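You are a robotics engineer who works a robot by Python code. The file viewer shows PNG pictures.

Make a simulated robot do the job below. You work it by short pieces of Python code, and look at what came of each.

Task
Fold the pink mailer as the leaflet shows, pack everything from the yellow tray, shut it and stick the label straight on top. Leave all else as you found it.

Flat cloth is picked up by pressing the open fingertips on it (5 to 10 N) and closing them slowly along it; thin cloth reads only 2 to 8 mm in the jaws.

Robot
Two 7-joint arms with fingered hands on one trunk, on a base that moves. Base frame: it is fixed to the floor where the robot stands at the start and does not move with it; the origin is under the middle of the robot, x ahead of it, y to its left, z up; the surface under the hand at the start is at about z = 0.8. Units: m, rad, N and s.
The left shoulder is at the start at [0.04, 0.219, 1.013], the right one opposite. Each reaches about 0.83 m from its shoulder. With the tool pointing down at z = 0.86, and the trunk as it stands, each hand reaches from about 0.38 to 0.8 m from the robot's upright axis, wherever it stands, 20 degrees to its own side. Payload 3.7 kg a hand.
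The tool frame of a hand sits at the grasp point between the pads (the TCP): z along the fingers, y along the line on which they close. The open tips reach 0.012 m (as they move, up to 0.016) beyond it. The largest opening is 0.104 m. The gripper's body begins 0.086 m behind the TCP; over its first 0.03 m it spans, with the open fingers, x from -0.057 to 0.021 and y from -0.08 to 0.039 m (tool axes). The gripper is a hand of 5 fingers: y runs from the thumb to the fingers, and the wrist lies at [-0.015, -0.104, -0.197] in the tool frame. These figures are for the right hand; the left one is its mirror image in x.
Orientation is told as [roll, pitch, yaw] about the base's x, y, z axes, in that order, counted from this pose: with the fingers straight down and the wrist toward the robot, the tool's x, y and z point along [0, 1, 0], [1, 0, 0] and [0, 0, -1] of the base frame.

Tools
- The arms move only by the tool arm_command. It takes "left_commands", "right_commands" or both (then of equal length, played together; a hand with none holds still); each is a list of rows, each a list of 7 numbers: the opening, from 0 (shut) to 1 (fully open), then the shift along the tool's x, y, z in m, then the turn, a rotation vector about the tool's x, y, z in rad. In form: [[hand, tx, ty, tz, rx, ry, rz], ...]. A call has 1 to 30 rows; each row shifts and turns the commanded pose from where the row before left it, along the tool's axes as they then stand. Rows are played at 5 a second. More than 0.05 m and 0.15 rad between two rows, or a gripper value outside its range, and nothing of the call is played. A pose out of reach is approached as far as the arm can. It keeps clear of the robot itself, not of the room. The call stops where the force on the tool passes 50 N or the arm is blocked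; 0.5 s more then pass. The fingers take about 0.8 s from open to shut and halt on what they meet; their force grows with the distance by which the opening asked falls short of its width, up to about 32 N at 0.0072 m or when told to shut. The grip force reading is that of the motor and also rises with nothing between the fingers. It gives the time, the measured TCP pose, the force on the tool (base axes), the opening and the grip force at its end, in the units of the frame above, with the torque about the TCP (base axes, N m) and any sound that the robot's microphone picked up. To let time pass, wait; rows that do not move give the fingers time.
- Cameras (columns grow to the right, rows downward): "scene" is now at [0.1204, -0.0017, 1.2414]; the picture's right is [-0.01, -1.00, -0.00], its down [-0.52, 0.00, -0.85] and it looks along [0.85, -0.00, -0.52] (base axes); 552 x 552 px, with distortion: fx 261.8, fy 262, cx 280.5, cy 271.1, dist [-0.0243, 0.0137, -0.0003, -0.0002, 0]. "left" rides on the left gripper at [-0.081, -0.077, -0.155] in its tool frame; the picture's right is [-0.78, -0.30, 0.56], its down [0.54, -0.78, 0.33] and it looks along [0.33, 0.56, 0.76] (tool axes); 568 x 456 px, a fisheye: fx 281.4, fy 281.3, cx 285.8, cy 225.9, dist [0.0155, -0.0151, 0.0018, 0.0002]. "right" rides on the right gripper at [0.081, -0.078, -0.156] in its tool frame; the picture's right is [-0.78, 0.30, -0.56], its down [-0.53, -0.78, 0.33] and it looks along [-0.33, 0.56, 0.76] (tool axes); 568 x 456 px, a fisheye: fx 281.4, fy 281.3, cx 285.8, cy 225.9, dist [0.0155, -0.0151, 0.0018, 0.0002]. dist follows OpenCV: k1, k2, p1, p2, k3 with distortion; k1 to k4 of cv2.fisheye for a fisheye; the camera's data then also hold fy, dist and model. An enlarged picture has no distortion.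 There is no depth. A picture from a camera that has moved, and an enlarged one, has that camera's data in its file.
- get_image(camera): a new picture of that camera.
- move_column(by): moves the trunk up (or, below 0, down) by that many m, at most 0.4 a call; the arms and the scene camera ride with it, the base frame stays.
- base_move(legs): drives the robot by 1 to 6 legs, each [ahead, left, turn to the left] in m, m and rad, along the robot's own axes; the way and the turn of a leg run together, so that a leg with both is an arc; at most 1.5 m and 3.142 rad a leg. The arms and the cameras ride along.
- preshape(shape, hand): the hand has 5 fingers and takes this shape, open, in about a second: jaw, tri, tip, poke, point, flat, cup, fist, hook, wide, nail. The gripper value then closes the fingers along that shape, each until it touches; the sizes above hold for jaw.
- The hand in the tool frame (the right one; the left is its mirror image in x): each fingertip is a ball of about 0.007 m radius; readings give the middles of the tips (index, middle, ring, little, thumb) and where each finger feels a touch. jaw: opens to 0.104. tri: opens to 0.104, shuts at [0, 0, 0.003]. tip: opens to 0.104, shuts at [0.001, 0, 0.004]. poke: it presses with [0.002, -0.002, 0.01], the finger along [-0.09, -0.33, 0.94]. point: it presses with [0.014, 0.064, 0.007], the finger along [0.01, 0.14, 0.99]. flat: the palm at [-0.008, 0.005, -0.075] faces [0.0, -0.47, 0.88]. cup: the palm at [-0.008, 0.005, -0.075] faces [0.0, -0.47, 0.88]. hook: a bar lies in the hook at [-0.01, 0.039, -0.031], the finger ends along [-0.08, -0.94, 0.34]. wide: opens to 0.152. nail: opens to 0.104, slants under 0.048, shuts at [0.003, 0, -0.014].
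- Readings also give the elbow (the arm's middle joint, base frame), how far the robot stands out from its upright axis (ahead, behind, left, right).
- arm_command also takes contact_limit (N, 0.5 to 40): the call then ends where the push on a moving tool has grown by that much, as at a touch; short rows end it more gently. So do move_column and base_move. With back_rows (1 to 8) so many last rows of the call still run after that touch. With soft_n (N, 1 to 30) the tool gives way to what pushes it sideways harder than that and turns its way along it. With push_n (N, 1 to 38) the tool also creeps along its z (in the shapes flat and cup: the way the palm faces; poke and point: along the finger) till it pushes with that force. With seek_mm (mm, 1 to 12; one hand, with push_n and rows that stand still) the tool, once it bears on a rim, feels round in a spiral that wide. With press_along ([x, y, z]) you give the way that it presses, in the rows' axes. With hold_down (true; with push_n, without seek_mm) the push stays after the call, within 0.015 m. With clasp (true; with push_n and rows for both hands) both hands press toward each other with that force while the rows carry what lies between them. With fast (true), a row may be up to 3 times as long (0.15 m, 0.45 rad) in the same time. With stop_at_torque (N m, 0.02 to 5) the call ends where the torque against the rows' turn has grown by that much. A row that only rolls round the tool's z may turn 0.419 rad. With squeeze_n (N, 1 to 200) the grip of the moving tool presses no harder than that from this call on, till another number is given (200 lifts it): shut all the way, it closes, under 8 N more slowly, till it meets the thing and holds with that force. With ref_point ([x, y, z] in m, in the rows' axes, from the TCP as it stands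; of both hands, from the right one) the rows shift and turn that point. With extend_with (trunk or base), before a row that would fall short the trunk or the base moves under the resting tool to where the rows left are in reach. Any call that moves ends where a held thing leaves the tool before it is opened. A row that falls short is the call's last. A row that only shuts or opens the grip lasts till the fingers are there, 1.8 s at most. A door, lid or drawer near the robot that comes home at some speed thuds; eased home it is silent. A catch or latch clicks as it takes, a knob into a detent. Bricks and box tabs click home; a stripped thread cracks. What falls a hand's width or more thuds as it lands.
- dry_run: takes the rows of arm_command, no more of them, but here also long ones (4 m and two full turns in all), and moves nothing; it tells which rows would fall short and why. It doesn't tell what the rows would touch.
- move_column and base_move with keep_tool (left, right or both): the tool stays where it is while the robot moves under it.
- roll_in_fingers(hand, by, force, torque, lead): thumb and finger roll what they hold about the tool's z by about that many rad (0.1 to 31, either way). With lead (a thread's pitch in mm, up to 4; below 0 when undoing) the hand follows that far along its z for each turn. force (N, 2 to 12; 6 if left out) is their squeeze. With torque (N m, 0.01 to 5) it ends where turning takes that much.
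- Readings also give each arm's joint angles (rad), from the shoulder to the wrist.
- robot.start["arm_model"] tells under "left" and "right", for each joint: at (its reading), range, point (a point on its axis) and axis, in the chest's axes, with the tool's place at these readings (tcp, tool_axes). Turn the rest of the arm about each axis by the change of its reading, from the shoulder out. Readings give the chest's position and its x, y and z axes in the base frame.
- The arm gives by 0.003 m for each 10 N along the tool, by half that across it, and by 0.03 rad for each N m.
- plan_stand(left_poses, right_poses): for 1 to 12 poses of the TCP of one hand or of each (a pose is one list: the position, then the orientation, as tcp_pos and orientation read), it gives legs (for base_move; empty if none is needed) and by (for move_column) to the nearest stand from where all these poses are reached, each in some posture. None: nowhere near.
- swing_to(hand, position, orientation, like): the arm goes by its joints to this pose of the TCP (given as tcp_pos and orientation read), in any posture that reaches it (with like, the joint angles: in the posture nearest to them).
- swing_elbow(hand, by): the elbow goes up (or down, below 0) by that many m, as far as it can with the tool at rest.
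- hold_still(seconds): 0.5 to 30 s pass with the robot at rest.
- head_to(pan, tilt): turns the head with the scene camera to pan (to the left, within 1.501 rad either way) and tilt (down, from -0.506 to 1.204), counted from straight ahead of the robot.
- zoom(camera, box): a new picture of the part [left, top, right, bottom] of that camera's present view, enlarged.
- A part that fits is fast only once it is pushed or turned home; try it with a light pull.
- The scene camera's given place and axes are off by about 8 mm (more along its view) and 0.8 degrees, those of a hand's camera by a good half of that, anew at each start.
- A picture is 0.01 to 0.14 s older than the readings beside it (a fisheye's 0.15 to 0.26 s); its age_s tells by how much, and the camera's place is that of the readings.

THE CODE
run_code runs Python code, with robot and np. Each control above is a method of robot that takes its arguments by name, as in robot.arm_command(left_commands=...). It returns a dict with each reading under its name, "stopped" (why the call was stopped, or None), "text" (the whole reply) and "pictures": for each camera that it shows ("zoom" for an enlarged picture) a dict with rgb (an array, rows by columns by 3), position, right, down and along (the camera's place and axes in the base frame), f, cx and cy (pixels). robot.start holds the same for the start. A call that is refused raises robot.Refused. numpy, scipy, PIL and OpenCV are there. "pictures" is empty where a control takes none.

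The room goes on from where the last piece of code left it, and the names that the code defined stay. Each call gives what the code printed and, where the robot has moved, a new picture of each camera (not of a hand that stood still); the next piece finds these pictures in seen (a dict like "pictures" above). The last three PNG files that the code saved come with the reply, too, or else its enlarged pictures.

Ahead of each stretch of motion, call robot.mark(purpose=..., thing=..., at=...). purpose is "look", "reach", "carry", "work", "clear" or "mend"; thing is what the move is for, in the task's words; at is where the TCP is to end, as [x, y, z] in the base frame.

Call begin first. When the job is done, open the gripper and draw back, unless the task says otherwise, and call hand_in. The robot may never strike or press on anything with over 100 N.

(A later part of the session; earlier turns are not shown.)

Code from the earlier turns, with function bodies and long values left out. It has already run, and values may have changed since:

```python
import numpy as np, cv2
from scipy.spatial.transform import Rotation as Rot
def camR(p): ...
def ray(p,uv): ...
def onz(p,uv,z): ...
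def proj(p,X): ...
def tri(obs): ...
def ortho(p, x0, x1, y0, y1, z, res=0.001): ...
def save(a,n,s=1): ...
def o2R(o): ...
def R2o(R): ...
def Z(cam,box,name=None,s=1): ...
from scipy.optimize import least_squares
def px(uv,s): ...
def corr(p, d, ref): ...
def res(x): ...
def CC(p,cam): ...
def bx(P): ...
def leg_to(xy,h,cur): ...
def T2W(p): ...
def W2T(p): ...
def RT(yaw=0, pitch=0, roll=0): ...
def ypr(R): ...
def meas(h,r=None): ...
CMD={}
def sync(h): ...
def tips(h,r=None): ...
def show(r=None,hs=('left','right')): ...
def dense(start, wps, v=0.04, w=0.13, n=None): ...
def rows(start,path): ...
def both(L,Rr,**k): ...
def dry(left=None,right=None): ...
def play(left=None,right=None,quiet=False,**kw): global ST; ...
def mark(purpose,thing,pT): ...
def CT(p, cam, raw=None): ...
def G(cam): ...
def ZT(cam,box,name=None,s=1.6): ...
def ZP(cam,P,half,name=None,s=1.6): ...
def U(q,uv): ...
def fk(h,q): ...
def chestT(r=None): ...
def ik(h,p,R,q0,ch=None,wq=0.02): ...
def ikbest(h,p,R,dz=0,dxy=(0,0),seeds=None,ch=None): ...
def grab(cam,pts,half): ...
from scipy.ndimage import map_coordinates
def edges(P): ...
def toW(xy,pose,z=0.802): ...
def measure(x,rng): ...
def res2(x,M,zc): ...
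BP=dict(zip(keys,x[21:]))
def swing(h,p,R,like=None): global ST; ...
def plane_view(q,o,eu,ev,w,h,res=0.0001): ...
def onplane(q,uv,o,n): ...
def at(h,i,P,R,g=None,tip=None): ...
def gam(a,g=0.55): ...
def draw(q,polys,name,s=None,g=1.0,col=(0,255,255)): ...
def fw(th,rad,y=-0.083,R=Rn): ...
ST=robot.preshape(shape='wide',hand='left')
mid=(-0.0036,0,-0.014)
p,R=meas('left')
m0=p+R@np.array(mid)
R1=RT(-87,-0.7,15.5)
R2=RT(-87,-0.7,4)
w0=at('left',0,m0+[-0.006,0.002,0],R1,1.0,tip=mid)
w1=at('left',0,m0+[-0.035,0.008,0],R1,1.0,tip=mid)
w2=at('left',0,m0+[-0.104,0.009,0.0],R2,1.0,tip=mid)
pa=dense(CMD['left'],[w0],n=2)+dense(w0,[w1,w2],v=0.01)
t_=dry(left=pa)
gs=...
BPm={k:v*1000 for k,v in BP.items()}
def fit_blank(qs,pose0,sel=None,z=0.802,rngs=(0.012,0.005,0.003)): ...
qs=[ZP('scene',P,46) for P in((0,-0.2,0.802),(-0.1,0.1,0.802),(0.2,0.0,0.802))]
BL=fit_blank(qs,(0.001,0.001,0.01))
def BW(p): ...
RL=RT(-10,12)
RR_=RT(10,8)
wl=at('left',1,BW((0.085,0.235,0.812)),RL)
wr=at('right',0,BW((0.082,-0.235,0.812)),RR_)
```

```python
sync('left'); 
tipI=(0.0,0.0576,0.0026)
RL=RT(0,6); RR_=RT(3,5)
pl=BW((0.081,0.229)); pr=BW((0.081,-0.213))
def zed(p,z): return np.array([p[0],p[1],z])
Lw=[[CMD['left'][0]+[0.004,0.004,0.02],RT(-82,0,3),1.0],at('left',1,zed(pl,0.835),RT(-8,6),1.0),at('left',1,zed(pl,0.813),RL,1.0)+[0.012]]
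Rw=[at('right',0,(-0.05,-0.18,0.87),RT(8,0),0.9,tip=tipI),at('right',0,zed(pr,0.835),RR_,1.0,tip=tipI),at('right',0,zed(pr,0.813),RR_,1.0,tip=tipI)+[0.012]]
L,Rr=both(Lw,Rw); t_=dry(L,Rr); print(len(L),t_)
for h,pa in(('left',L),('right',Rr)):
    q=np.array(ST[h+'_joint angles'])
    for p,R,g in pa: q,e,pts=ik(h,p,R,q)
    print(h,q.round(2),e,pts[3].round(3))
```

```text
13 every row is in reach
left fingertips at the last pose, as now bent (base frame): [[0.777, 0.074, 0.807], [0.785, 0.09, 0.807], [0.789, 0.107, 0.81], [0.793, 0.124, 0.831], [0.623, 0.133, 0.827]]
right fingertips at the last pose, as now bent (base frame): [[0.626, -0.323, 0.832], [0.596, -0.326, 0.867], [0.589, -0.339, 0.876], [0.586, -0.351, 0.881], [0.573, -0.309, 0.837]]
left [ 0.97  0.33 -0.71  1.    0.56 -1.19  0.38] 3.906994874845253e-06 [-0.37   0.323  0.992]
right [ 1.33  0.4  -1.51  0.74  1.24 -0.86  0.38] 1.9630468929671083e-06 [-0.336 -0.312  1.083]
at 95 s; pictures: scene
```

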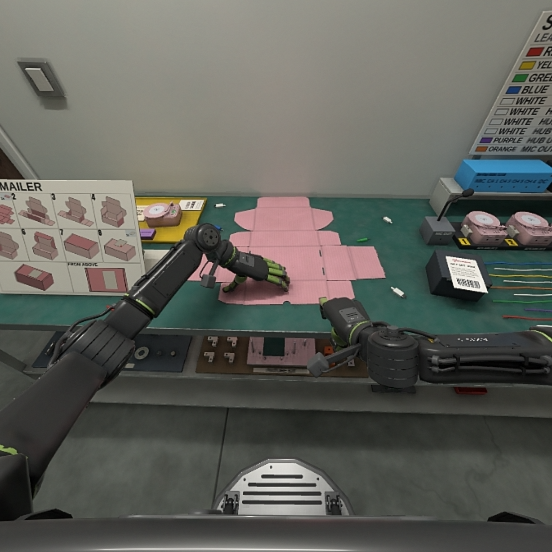

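```python
import re,ast
def cmd_tips(h,row=None):
    t=robot.dry_run(**{h+'_commands':[row or [float(CMD[h][2]),0,0,0,0,0,0]]})['text']
    return W2T(np.array(ast.literal_eval(re.search(r'\(base frame\): (\[\[.*\]\])',t).group(1))))
def cmd_pose(h):
    # commanded pose from the dry run's fingertips (long lever rows give the axes)
    tp=np.array(ST[h+'_fingertips']); A=[];B=[]
    for d in([0,0,0],[0.3,0,0],[0,0.3,0],[0,0,-0.3],[0,-0.3,0]):
        B.append(cmd_tips(h,[float(CMD[h][2])]+d+[0,0,0])); A.append(tp+d)
    A=np.vstack(A);B=np.vstack(B); a0,b0=A.mean(0),B.mean(0); R=Rot.align_vectors(B-b0,A-a0)[0].as_matrix(); p=b0-R@a0
    return p,R,np.abs(A@R.T+p-B).max()
for h in('left','right'):
    p,R,e=cmd_pose(h); print(h,(p*1000).round(1),ypr(R),round(e,4),'| mine',(CMD[h][0]*1000).round(1),ypr(CMD[h][1]),'| meas',(meas(h)[0]*1000).round(1))
```

```text
left [-108.3   82.   788.5] [-86.5  -1.    4.1] 0.001 | mine [-105.6   82.3  793.2] [-86.6  -0.9   4.5] | meas [-105.6   82.3  793.2]
right [-260.8  -93.6  852.9] [ 15. -15.   0.] 0.0009 | mine [-260.   -93.2  853.2] [ 15. -15.  -0.] | meas [-260.2  -92.1  852.6]
at 95 s; pictures: scene
```

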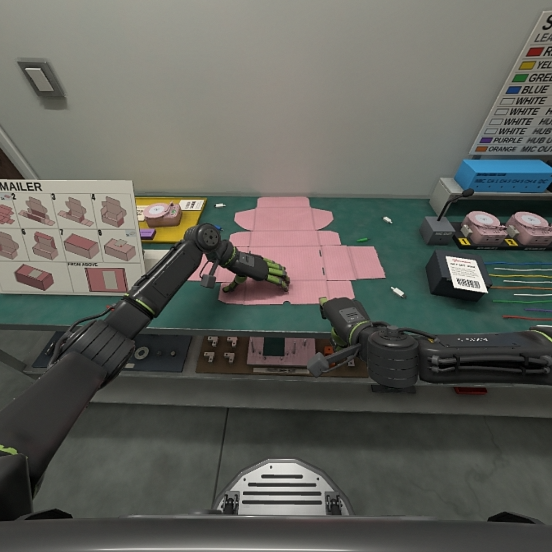

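```python
def sync(h):
    p,R,e=cmd_pose(h)
    if e>0.003: print('sync: poor fit',e); p,R=meas(h)
    CMD[h]=[p,R,CMD[h][2]]
sync('left'); sync('right')
Lw[0]=[meas('left')[0]+[0.004,0.004,0.018],RT(-82,0,3),1.0]
L,Rr=both(Lw,Rw)
mark('reach','pink mailer',L[-1][0])
play(L,Rr); print((tips('left')*1000).round(1),(tips('right')*1000).round(1))
```

```text
t 97.9 stopped None
left pos [ -7.4 221.7 806.1] ypr [0.  6.  0.1] F [0.5 0.3 0.2] Tq [-0.02  0.    0.  ] w 0.1517 ff 0.1 elb [-369.  320.  992.] q [0.963, 0.339, -0.71, 1.007, 0.562, -1.196, 0.375]
right pos [  27.7 -214.2  820.8] ypr [2.8 5.  0. ] F [ 0.  -0.3  0.3] Tq [ 0.   -0.01 -0.01] w 0.098 ff 0.1 elb [-337. -319. 1085.] q [1.34, 0.408, -1.532, 0.763, 1.241, -0.855, 0.412]
  | left joints allow a turn about the tool's z of: [0.873, -1.047]
  | right joints allow a turn about the tool's z of: [0.873, -0.349]
[[ 75.4 216.1 811.8]
 [ 76.6 232.6 810.3]
 [ 76.3 249.4 814.6]
 [ 73.7 267.3 835.8]
 [-90.2 221.8 830.4]] [[  85.4 -211.8  813.7]
 [  28.7 -223.1  868.2]
 [  25.8 -238.2  876.3]
 [  27.2 -250.1  882.4]
 [ -31.7 -217.2  823.5]]
at 98 s; pictures: scene, right, left
```

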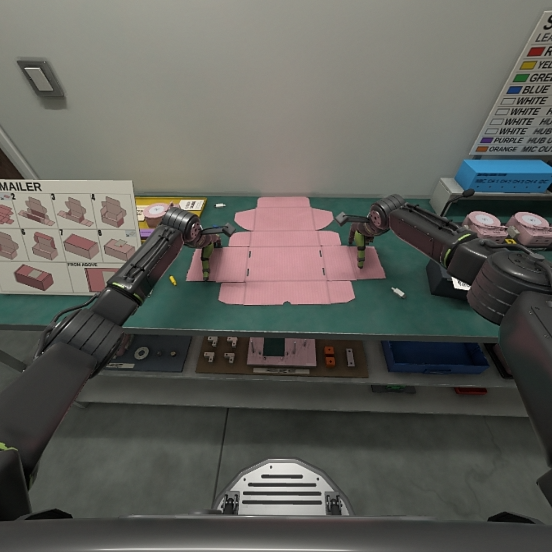

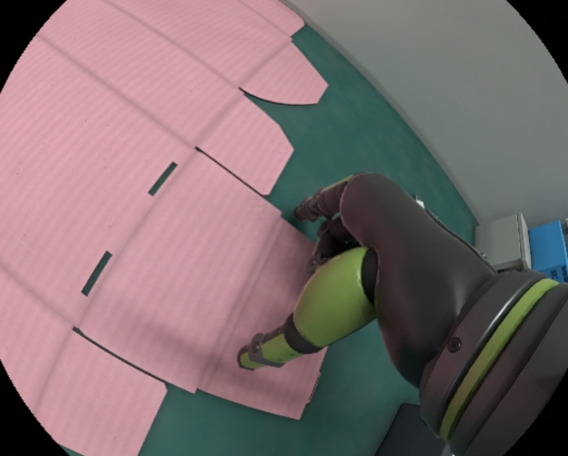

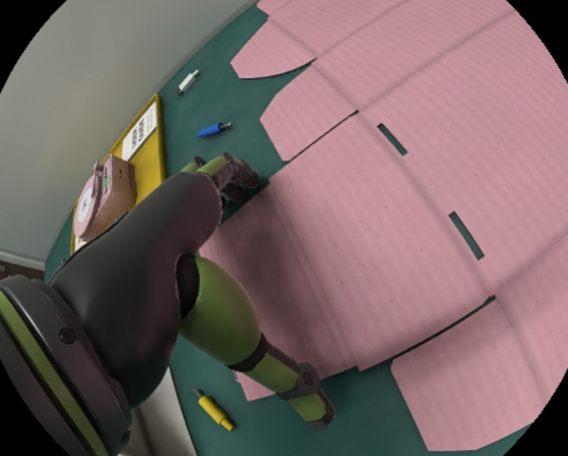

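```python
pl,Rl,_=CMD['left']; pr,Rr_,_=CMD['right']
play([[pl+[0,0,-0.002],Rl,1.0],[pl+[0,0,-0.0035],Rl,1.0],[pl+[0,0,-0.0035],Rl,1.0]],[[pr+[0,0,-0.004],Rr_,1.0],[pr+[0,0,-0.007],Rr_,1.0],[pr+[0,0,-0.007],Rr_,1.0]])
pl,Rl,_=CMD['left']; pr,Rr_,_=CMD['right']
Lw=[[pl+[-0.008,0,0],Rl,1.0,0.004],[pl+[-0.035,0.008,0],Rl,1.0],[pl+[-0.111,0.009,0],Rl,1.0]]
Rw=[[pr+[-0.009,0,0],Rr_,1.0,0.0045],[pr+[-0.042,0.008,0],Rr_,1.0],[pr+[-0.120,0.009,0],Rr_,1.0]]
L,Rr=both(Lw,Rw,v=0.012)
mark('carry','pink mailer',L[-1][0])
play(L,Rr,push_n=2.5); print((tips('left')*1000).round(1),(tips('right')*1000).round(1))
gs=G('scene'); save(ortho(gs,-0.35,0.35,-0.45,0.45,0.801,0.0009),'z1.png')
```

```text
t 99.3 stopped None
left pos [ -6.4 219.4 803.9] ypr [0.  6.  0.1] F [0.2 1.  0.1] Tq [-0.01 -0.01  0.  ] w 0.1517 ff 0.0 elb [-373.  323.  992.] q [0.96, 0.337, -0.71, 1.0, 0.56, -1.187, 0.374]
right pos [  28.7 -213.5  813.8] ypr [2.8 4.9 0. ] F [ 0.6 -0.6  0.9] Tq [-0.02 -0.04 -0.01] w 0.0965 ff 0.1 elb [-334. -313. 1081.] q [1.328, 0.4, -1.529, 0.744, 1.239, -0.841, 0.403]
  | right_touch: [[0.0004, 0.0574, 0.0092], -, -, -, -]
  | left joints allow a turn about the tool's z of: [0.873, -1.047]
  | right joints allow a turn about the tool's z of: [0.873, -0.349]
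t 102.3 stopped None
left pos [-117.5  229.6  804.6] ypr [0.  5.8 0. ] F [ 0.  -0.9  2.7] Tq [ 0.05 -0.21  0.01] w 0.1518 ff 0.1 elb [-450.  392.  949.] q [0.667, 0.576, -0.658, 1.628, 0.536, -1.382, 0.585]
right pos [ -92.4 -205.1  813.3] ypr [ 2.8  4.9 -0.1] F [ 0.9 -0.4  0.5] Tq [-0.01 -0.08 -0.02] w 0.0981 ff 0.0 elb [-398. -412. 1085.] q [1.281, 0.764, -1.569, 1.534, 0.915, -0.983, 0.923]
  | left_touch: [-, [0.0103, 0.0821, -0.0068], -, -, -]
  | right_touch: [[0.001, 0.0569, 0.0058], -, -, -, -]
  | left joints allow a turn about the tool's z of: [1.92, -2.094]
  | right joints allow a turn about the tool's z of: [1.92, -1.571]
[[ -34.   222.9  809.4]
 [ -34.8  240.6  807.4]
 [ -33.8  257.3  813.4]
 [ -36.5  275.2  834.6]
 [-200.4  229.7  828.6]] [[ -33.4 -201.6  806. ]
 [ -91.5 -213.9  860.8]
 [ -94.4 -229.   868.8]
 [ -93.1 -240.9  875. ]
 [-151.9 -208.2  815.9]]
at 102 s; pictures: scene, right, left, z1.png
```

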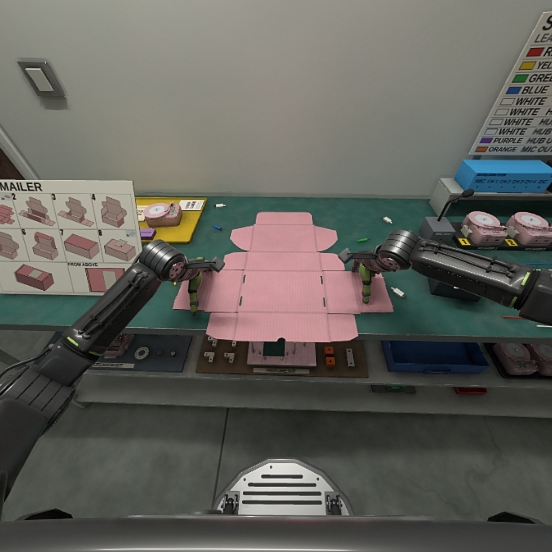

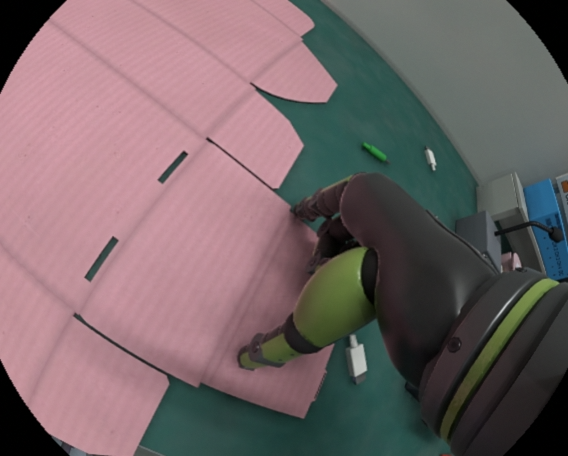

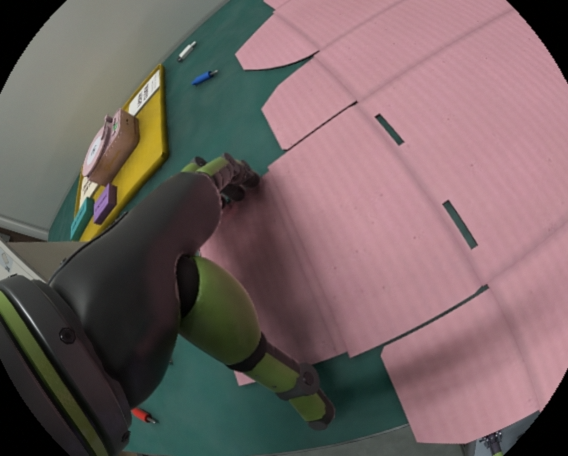

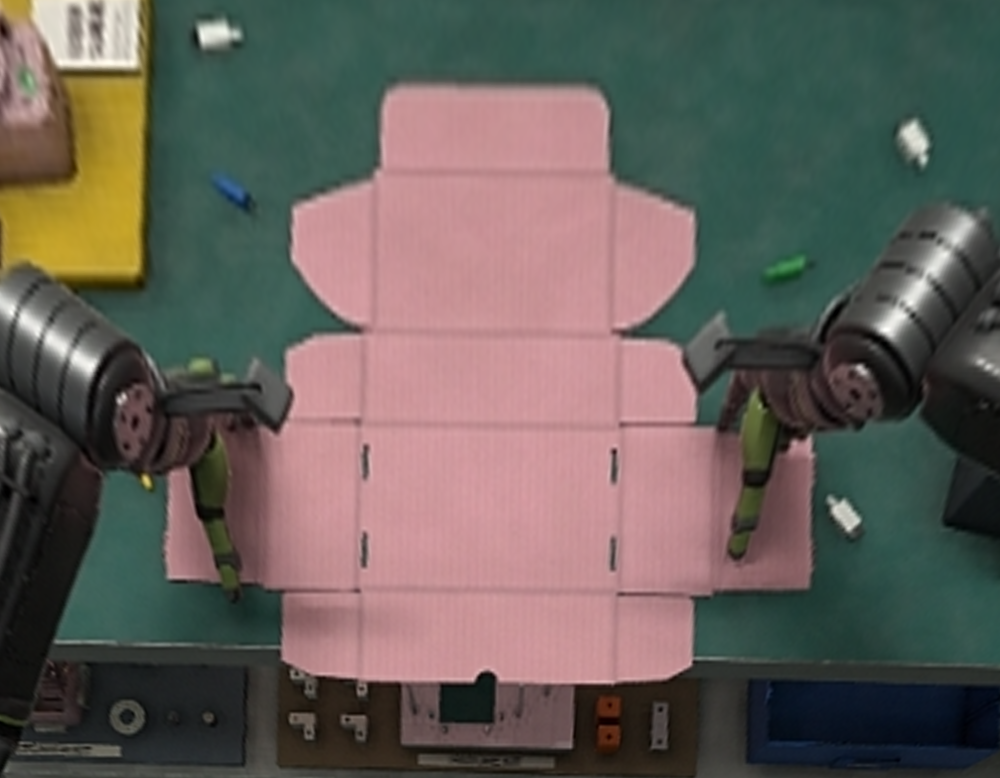

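```python
qs=[ZP('scene',P,46) for P in((-0.1,-0.15,0.802),(-0.2,0.1,0.802),(0.1,0.0,0.802),(-0.2,-0.1,0.802))]
BL=fit_blank(qs,(-0.109,0.009,-0.02))
def RBx(yaw=0,pitch=0,roll=0): return RT(yaw+np.degrees(BL[2]),pitch,roll)
midW=(0.004,0,-0.0145)
RLh=RBx(-90,-0.7,0)
hold=at('left',0,BW((0.017,0.075,0.8125)),RLh,1.0,tip=midW)
Lw=[[meas('left')[0]+[0.004,0,0.022],RT(-8,5),1.0],[hold[0]+[0,0.02,0.022],RBx(-75,0),1.0],hold+[0.012]]
tipN=(0.001,-0.0275,-0.0152); Rf=RBx(12,-22)
pre=at('right',4,BW((-0.1567-0.016,-0.09,0.7905)),Rf,0.38,tip=tipN)
Rw=[[meas('right')[0]+[0.002,0,0.025],RT(4,3),0.95],at('right',4,BW((-0.175,-0.10,0.84)),RBx(11,-18),0.38,tip=tipN),pre+[0.02]]
L,Rr=both(Lw,Rw); print(len(L),dry(L,Rr))
print(BW((-0.1567,-0.09)), 'bench edge', -0.2341-0.0049*(0.101+0.08)/0.2)
for h,pa in(('left',L),('right',Rr)):
    q=np.array(ST[h+'_joint angles'])
    for p,R,g in pa: q,e,pts=ik(h,p,R,q)
    print(h,q.round(2),e,pts[3].round(3),pts[5].round(3))
print(pre[0]+pre[1]@np.array([0.002,0.027,-0.0142]))
```

```text
blank [-108.9    9.1] yaw -0.86 n 128 med mm 0.07
13 every row is in reach
left fingertips at the last pose, as now bent (base frame): [[0.544, -0.072, 0.812], [0.56, -0.077, 0.81], [0.576, -0.084, 0.815], [0.595, -0.085, 0.836], [0.605, 0.083, 0.813]]
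right fingertips at the last pose, as now bent (base frame): [[0.435, -0.101, 0.807], [0.356, -0.101, 0.829], [0.348, -0.115, 0.835], [0.344, -0.127, 0.84], [0.325, -0.088, 0.763]]
[-0.26693694 -0.07857216  0.802     ] bench edge -0.2385345
left [ 1.01  0.21 -0.77  0.83  1.35 -1.39 -1.27] 1.3999832882475064e-05 [-0.357  0.283  0.998] [-0.078  0.19   0.994]
right [ 0.88  0.74 -1.7   2.18 -0.26 -1.29  1.6 ] 3.9417005994382015e-06 [-0.439 -0.407  0.993] [-0.417 -0.121  0.93 ]
[-0.23318164 -0.06751466  0.80998888]
at 102 s; pictures: scene, 327_zoom.png, 330_zoom.png, 333_zoom.png
```

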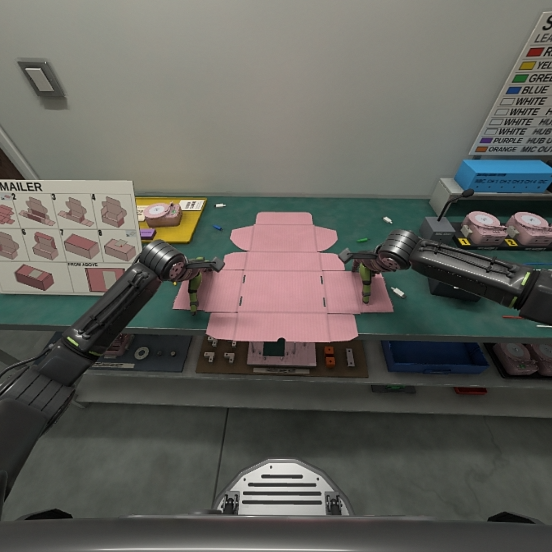

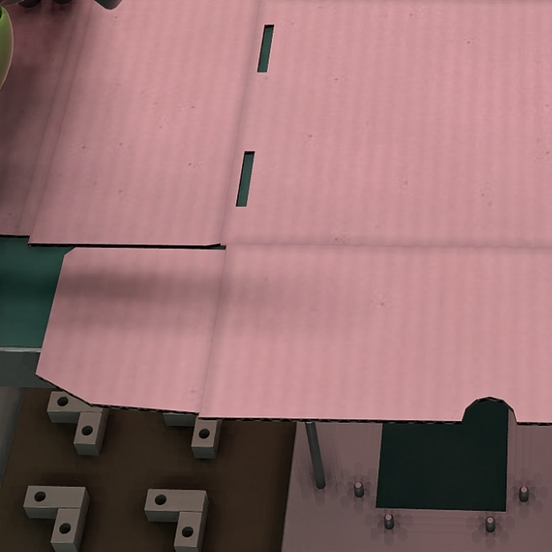

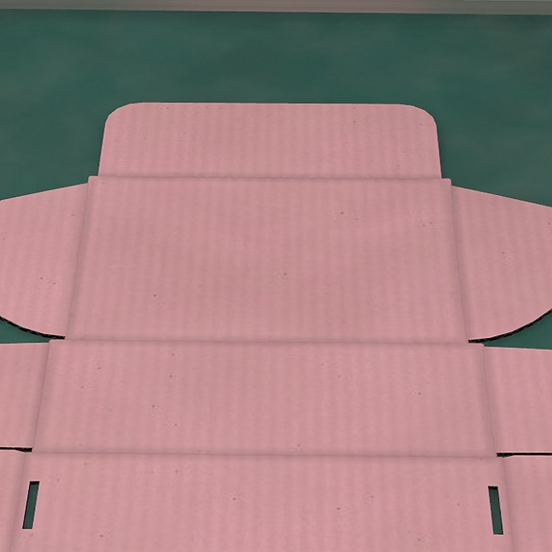

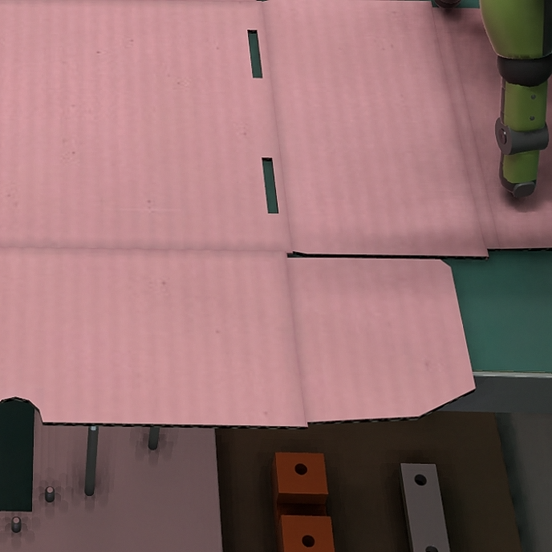

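```python
Rf=RBx(12,-24)
pre=at('right',4,BW((-0.1567-0.016,-0.09,0.791)),Rf,0.38,tip=tipN)
Rw=[[meas('right')[0]+[0.002,0,0.028],RT(4,3),0.7],at('right',4,BW((-0.176,-0.10,0.85)),RBx(11,-19),0.38,tip=tipN),pre+[0.018]]
L,Rr=both(Lw,Rw)
mark('reach','pink mailer front wall',pre[0])
play(L,Rr)
play(left=dense(CMD['left'],[[CMD['left'][0]+[0,0,-0.005],RLh,1.0]],n=2)+[[CMD['left'][0]+[0,0,-0.005],RLh,1.0]]*2,push_n=12,hold_down=True)
print((tips('left')*1000).round(1),(tips('right')*1000).round(1))
c=ZP('right',tips('right')[4],70,'z1.png',1.6)
```

```text
t 106.0 stopped None
left pos [-94.4  83.7 797.8] ypr [-91.   -0.9  -0.2] F [ 0.5 -0.9  0.4] Tq [ 0.01 -0.03  0.05] w 0.1519 ff 0.0 elb [-356.  287. 1000.] q [1.011, 0.218, -0.784, 0.838, 1.374, -1.386, -1.262]
right pos [-251.3  -73.8  788.6] ypr [ 11.2 -23.9  -0.1] F [-0.2  0.3  1.2] Tq [-0.03  0.04  0.  ] w 0.0399 ff 0.1 elb [-441. -408.  993.] q [0.883, 0.742, -1.728, 2.183, -0.307, -1.306, 1.628]
  | left joints allow a turn about the tool's z of: [0.349, -3.316]
  | right joints allow a turn about the tool's z of: [1.571, -1.745]
t 107.3 stopped None
left pos [-94.5  83.1 793.4] ypr [-91.   -0.8   0.3] F [-1.2  3.4 13.6] Tq [-0.07 -0.07 -0.05] w 0.1514 ff 0.0 elb [-356.  282.  999.] q [1.009, 0.211, -0.782, 0.817, 1.368, -1.375, -1.279]
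  | left_mean force: [-0.96, 3.08, 13.76]
  | left_still pressing with: 12
  | left_touch: [-, [0.0094, 0.0891, -0.0077], -, -, [-0.0007, -0.0838, -0.0096]]
  | right_mean force: [0.05, 0.08, -0.09]
  | left joints allow a turn about the tool's z of: [0.349, -3.142]
[[-1.012e+02  6.000e-01  8.084e+02]
 [-8.590e+01 -6.000e-01  8.084e+02]
 [-6.830e+01  5.000e-01  8.119e+02]
 [-5.040e+01  5.200e+00  8.327e+02]
 [-9.390e+01  1.675e+02  8.080e+02]] [[-234.   -67.5  812.3]
 [-272.2  -86.6  830.7]
 [-274.9 -103.2  836.1]
 [-277.2 -116.7  842.1]
 [-283.3  -79.   791.4]]
at 107 s; pictures: scene, right, left, z1.png
```

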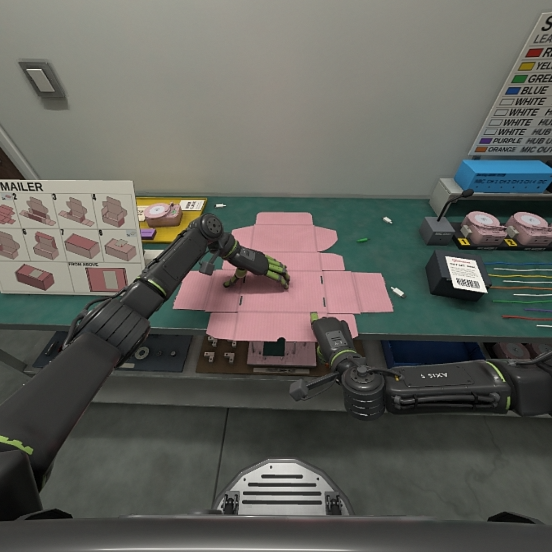

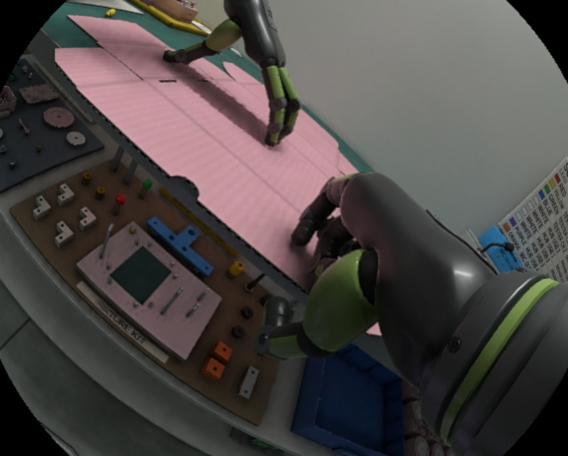

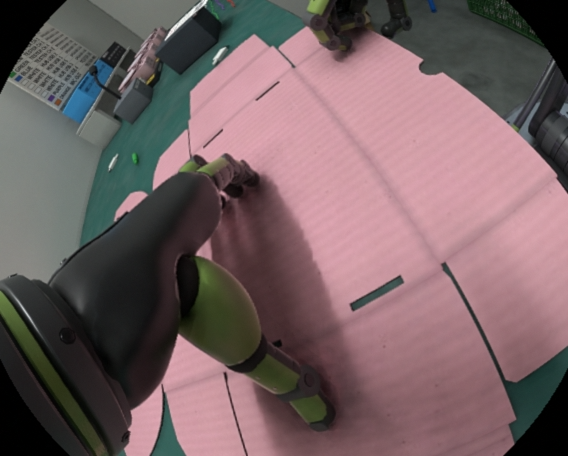

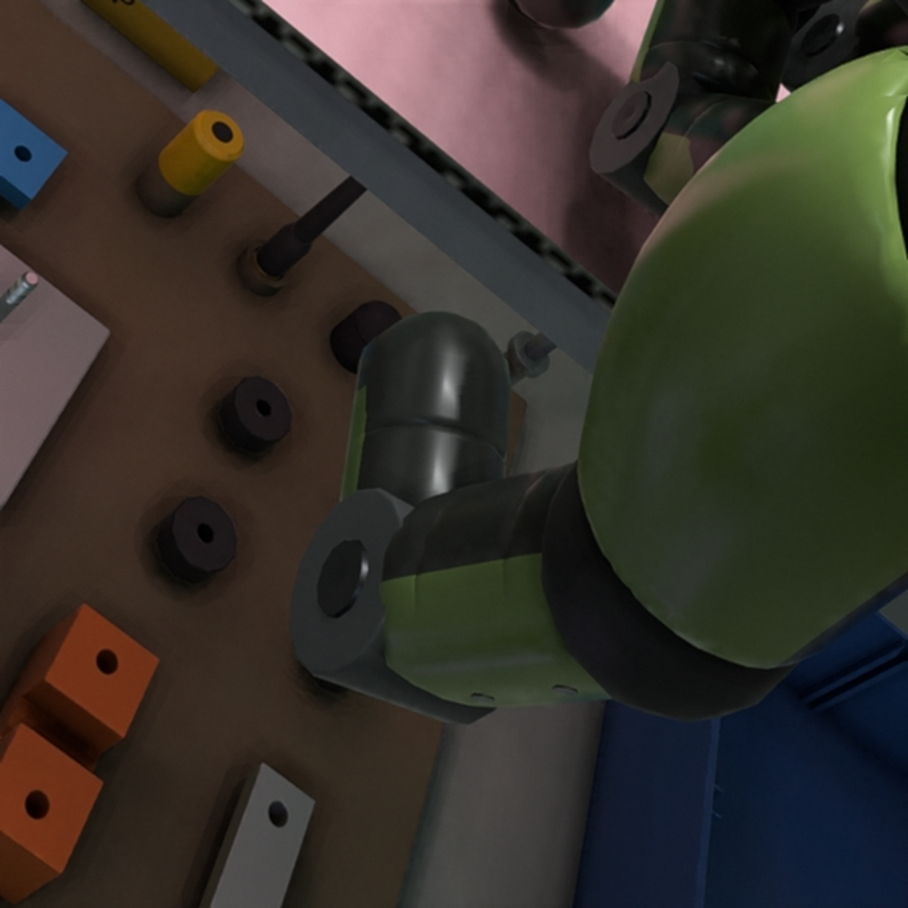

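```python
def fwall(th,rho=0.0735,off=0.0093,y=-0.09):
    t=np.radians(th); return BW((-0.0742-rho*np.cos(t)-off*np.sin(t),y,0.801+rho*np.sin(t)-off*np.cos(t)))
def fwp(th,**k): return at('right',4,fwall(th,**k),RBx(12-0.05*max(th,0),-24+0.11*max(th,0)),0.38,tip=tipN)
pa=dense(CMD['right'],[fwp(-1)],n=3)+[fwp(t) for t in(4,12,22,34,46,58,70,82,93,102,108,110,110,110)]
print(dry(right=pa))
mark('work','pink mailer front wall',pa[-1][0])
play(right=pa); print((tips('right')*1000).round(1), fwall(110))
```

```text
every row is in reach
right fingertips at the last pose, as now bent (base frame): [[0.509, -0.139, 0.883], [0.47, -0.141, 0.909], [0.462, -0.156, 0.917], [0.457, -0.167, 0.923], [0.456, -0.128, 0.873]]
t 111.0 stopped None
right pos [-138.5  -78.1  864. ] ypr [  5.9 -11.7   0.1] F [-2.8 -1.6  0.3] Tq [ 0.02 -0.03  0.02] w 0.041 ff 0.0 elb [-378. -378. 1061.] q [1.213, 0.642, -1.522, 1.927, 0.419, -1.244, 1.354]
  | left_mean force: [0.73, -1.26, 12.08]
  | left_still pressing with: 12
  | left_touch: [-, [0.0089, 0.087, -0.0053], -, -, [0.0008, -0.0843, -0.0089]]
  | right_mean force: [-3.21, 0.64, -0.39]
  | right_touch: [-, -, -, -, [0.0012, -0.0215, -0.0076]]
  | right joints allow a turn about the tool's z of: [1.92, -0.873]
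[[-115.7  -73.3  882.8]
 [-150.6  -88.3  909.6]
 [-153.6 -104.5  916.1]
 [-155.7 -117.6  923. ]
 [-168.6  -77.   874.5]] [-0.16804871 -0.08005431  0.87324819]
at 111 s; pictures: scene, right
```

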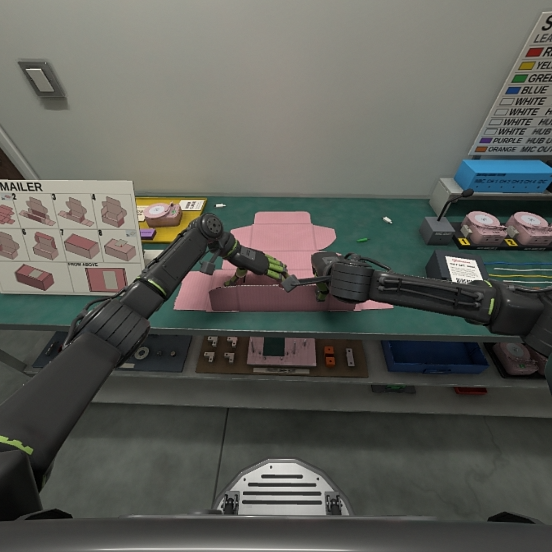

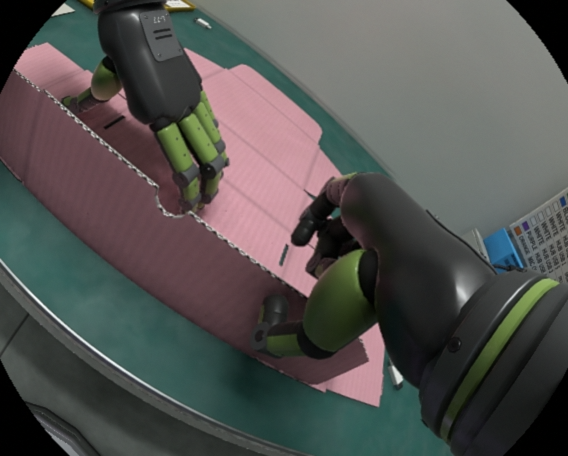

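```python
lib3=r'''
HX=0.0742; HY=0.1175; EY=0.1153; HB=0.0825
def rotax(p,ax,deg):
    M=np.eye(4); R=Rot.from_rotvec(np.radians(deg)*np.array(ax,float)).as_matrix(); M[:3,:3]=R; M[:3,3]=np.array(p)-R@np.array(p); return M
def frames(A,pose=None):
    pose=BL if pose is None else pose
    g=lambda k:A.get(k,0.)
    B=np.eye(4); B[:3,:3]=Rot.from_euler('ZYX',[pose[2],np.radians(g('pitch')),np.radians(g('roll'))]).as_matrix(); B[:3,3]=[pose[0],pose[1],0.801+g('dz')]
    F={'base':B}
    F['front']=B@rotax((-HX,0,0),(0,1,0),g('front')); F['back']=B@rotax((HX,0,0),(0,-1,0),g('back'))
    F['lid']=F['back']@rotax((0.1570,0,0),(0,-1,0),g('lid')); F['tuck']=F['lid']@rotax((0.2995,0,0),(0,-1,0),g('tuck'))
    for n,s in(('L',1),('R',-1)):
        F['ef'+n]=F['front']@rotax((0,s*EY,0),(s,0,0),g('ef'+n)); F['eb'+n]=F['back']@rotax((0,s*EY,0),(s,0,0),g('eb'+n))
        F['ow'+n]=B@rotax((0,s*HY,0),(s,0,0),g('ow'+n)); F['sp'+n]=F['ow'+n]@rotax((0,s*0.2015,0),(s,0,0),g('sp'+n)); F['iw'+n]=F['sp'+n]@rotax((0,s*0.2078,0),(s,0,0),g('iw'+n))
        F['w'+n]=F['lid']@rotax((0,s*0.1066,0),(s,0,0),g('w'+n))
    return F
POLY={'base':[(-74.2,-117.5),(74.2,-117.5),(74.2,117.5),(-74.2,117.5)],
'front':[(-74.2,-115.3),(-156.7,-115.3),(-156.7,-11),(-149,-8),(-146,0),(-149,8),(-156.7,11),(-156.7,115.3),(-74.2,115.3)],
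'back':[(74.2,-115.3),(157,-115.3),(157,115.3),(74.2,115.3)],'lid':[(157,-106.6),(299.5,-106.6),(299.5,106.6),(157,106.6)],
'tuck':[(299.5,-103),(362,-103),(376,-88),(376,88),(362,103),(299.5,103)]}
for n,s in(('L',1),('R',-1)):
    for nm,t in(('ef',-1),('eb',1)): POLY[nm+n]=[(t*77,s*115.3),(t*77,s*180.5),(t*81,s*184.4),(t*138.8,s*184.4),(t*151.7,s*159.5),(t*154.6,s*115.3)]
    POLY['ow'+n]=[(-75.4,s*117.5),(-75.4,s*201.5),(75.4,s*201.5),(75.4,s*117.5)]
    POLY['sp'+n]=[(-69.9,s*201.5),(-69.9,s*207.8),(69.9,s*207.8),(69.9,s*201.5)]
    POLY['iw'+n]=[(-69.9,s*207.8),(-69.9,s*288.6),(69.9,s*288.6),(69.9,s*207.8)]
    POLY['w'+n]=[(159,s*106.6),(163,s*125),(172,s*142),(190,s*163),(219,s*180.5),(268.4,s*180.5),(294.8,s*106.6)]
def PP(F,k,xy,dz=0.): return (F[k]@np.array([xy[0]/1000,xy[1]/1000,dz,1]))[:3]
def model(A,only=None,pose=None):
    F=frames(A,pose); return [np.array([PP(F,k,v) for v in P+P[:1]]) for k,P in POLY.items() if only is None or k in only]
def solve(A,free,obs,pose=None):
    # obs: (picture, displayed uv, panel, xy mm)
    pose=np.array(BL if pose is None else pose,float); PI={'x':0,'y':1,'yaw':2}
    def un(v):
        B=dict(A); p=pose.copy()
        for k,a in zip(free,v):
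            if k in PI: p[PI[k]]=a/1000 if k!='yaw' else np.radians(a)
            elif k=='dz': B[k]=a/1000
            else: B[k]=a
        return B,p
    def f(v):
        F=frames(*un(v)); r=[]
        for q,uv,k,xy in obs:
            d=ray(*U(q,uv))[0]; w=PP(F,k,xy)-q['position']; r+=list((w-d*(w@d))*1000)
        return r
    v0=[(pose[PI[k]]*1000 if k!='yaw' else np.degrees(pose[2])) if k in PI else A.get(k,0.)*(1000 if k=='dz' else 1) for k in free]
    s=least_squares(f,v0); print(dict(zip(free,s.x.round(1).tolist())),'res mm',np.linalg.norm(s.fun.reshape(-1,3),axis=1).round(1))
    return un(s.x)
'''
open('lib3.py','w').write(lib3); exec(lib3)
AN={'front':108}
c0=ZP('right',BW((-0.05,0.0,0.88)),70,None,1.7); draw(c0,model(AN,['front']),'z1.png')
pa=[fwp(t) for t in(105,97,88,79,72,70)]
mark('work','pink mailer front wall',pa[-1][0])
play(right=pa+[pa[-1]]*2)
c=ZP('right',BW((-0.07,0.0,0.88)),70,None,1.7); draw(c,model({'front':80},['front']),'z2.png')
d=ZP('scene',BW((-0.07,0.0,0.84)),80,None,1.7); draw(d,model({'front':80},['front','base','efL','efR']),'z3.png')
```

```text
t 112.8 stopped None
right pos [-188.7  -76.7  860.1] ypr [  7.5 -16.2   0. ] F [-0.6  0.8  0. ] Tq [-0.   -0.02 -0.02] w 0.04 ff 0.0 elb [-397. -396. 1047.] q [1.152, 0.703, -1.574, 2.133, 0.229, -1.332, 1.464]
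  | left_mean force: [0.46, -0.75, 11.46]
  | left_still pressing with: 12
  | left_touch: [-, [0.0091, 0.0869, -0.0063], -, -, [-0.0004, -0.0843, -0.0095]]
  | right_mean force: [-0.65, 0.69, -0.3]
  | right_touch: [-, -, -, -, [0.002, -0.0206, -0.0172]]
  | right joints allow a turn about the tool's z of: [0.873, -1.047]
at 113 s; pictures: scene, right, z1.png, z2.png, z3.png
```

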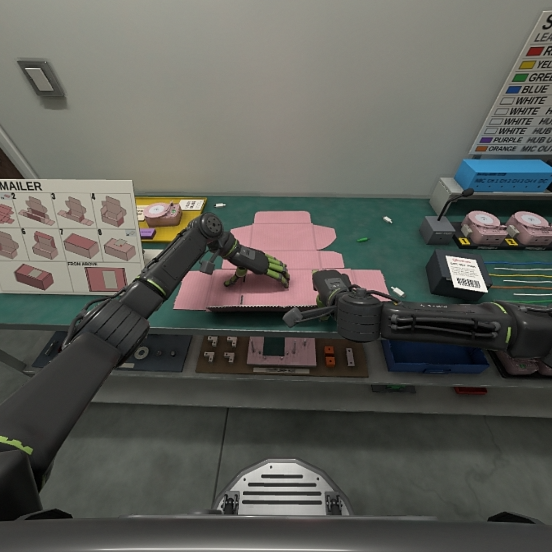

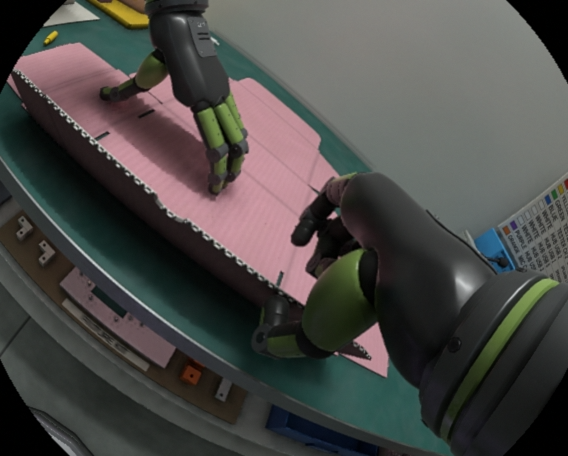

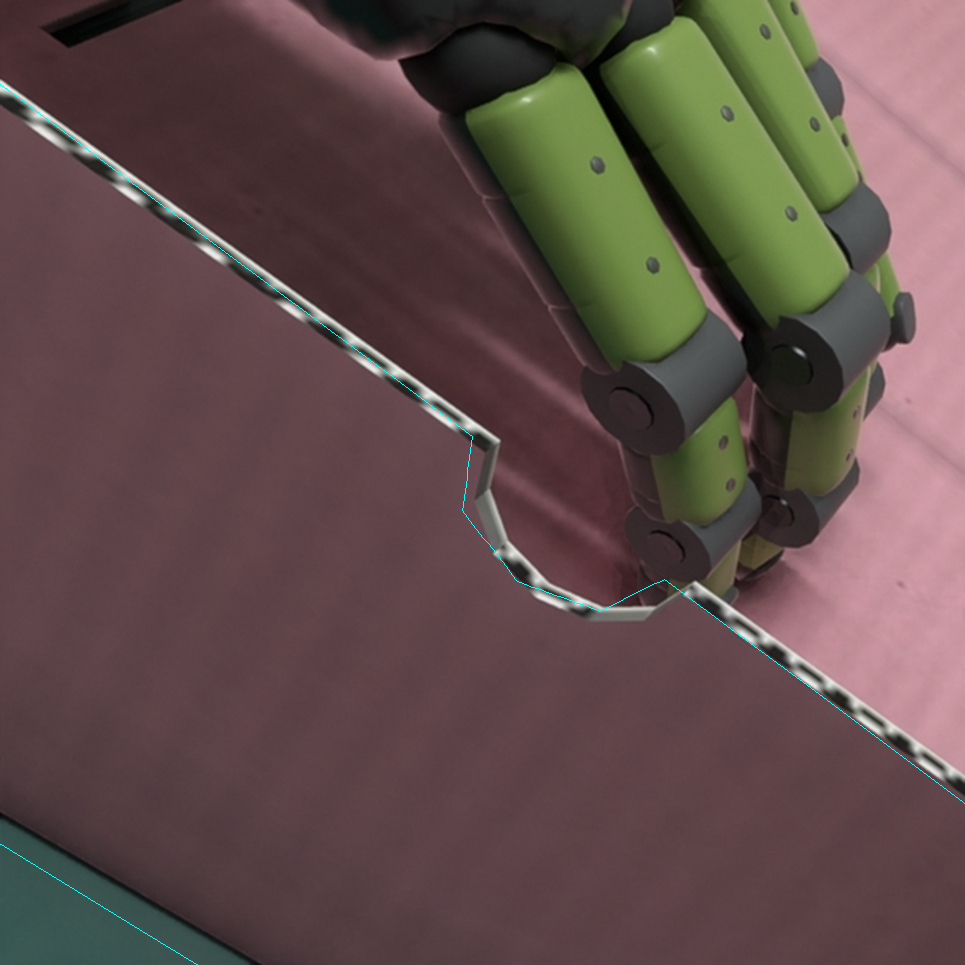

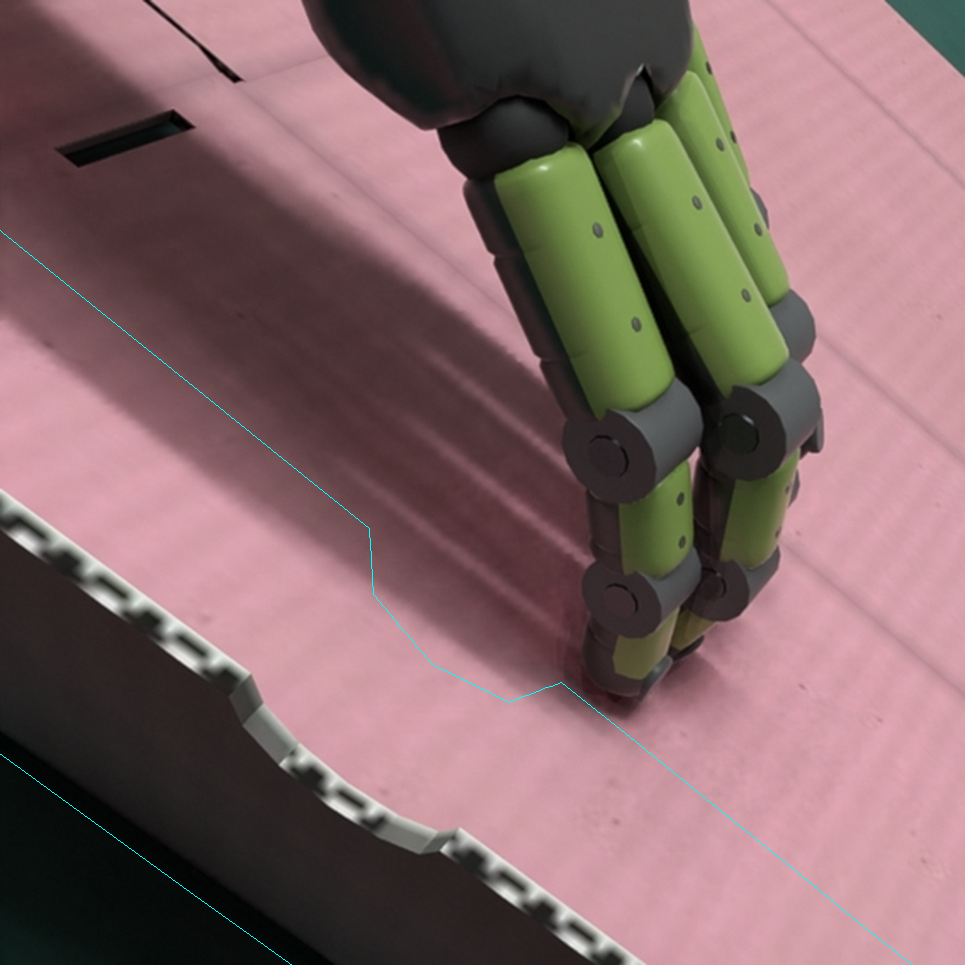

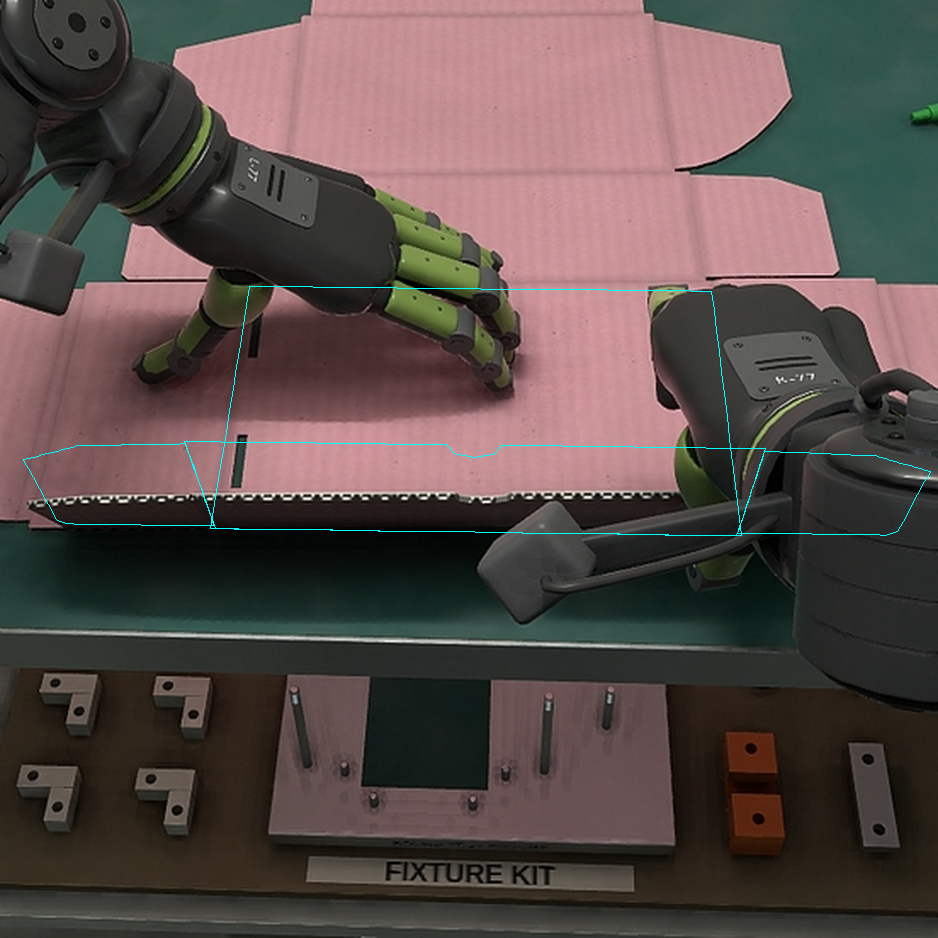

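```python
print(solve({'front':108},['front','x','y'],[(c0,(497,443),'front',(-156.7,11)),(c0,(692,586),'front',(-156.7,-11))])[0])
def fwp(th,**k): return at('right',4,fwall(th,**k),RBx(12-0.05*min(max(th,0),110),-24+0.11*max(th,0)),0.38,tip=tipN)
pa=[fwp(t) for t in(76,88,100,112)]+[fwp(t,rho=0.075) for t in(123,132,139,143,144,144,144,144)]
mark('work','pink mailer front wall',pa[-1][0])
play(right=pa)
c=ZP('right',BW((-0.02,0.0,0.85)),70,None,1.7); draw(c,model({'front':140},['front']),'z2.png')
d=ZP('scene',BW((-0.03,0.0,0.84)),80,None,1.7); draw(d,model({'front':140},['front','base','efL','efR']),'z3.png')
```

```text
{'front': 98.4, 'x': -96.8, 'y': 6.3} res mm [0.1 0.1]
{'front': np.float64(98.37773752526006)}
t 115.5 stopped None
right pos [-101.3  -78.5  845.1] ypr [ 5.7 -8.1  0.1] F [-8.2 -2.   5.5] Tq [ 0.05  0.09 -0.03] w 0.04 ff 0.0 elb [-369. -363. 1058.] q [1.222, 0.574, -1.518, 1.71, 0.52, -1.134, 1.25]
  | left_mean force: [2.49, -0.17, 11.94]
  | left_still pressing with: 12
  | left_touch: [-, [0.0095, 0.0863, -0.0063], -, -, [-0.0007, -0.084, -0.0098]]
  | right_mean force: [-7.35, 0.59, 6.41]
  | right_touch: [-, -, -, -, [0.0011, -0.0234, -0.0066]]
  | right joints allow a turn about the tool's z of: [2.443, -0.698]
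at 116 s; pictures: scene, right, z2.png, z3.png
```

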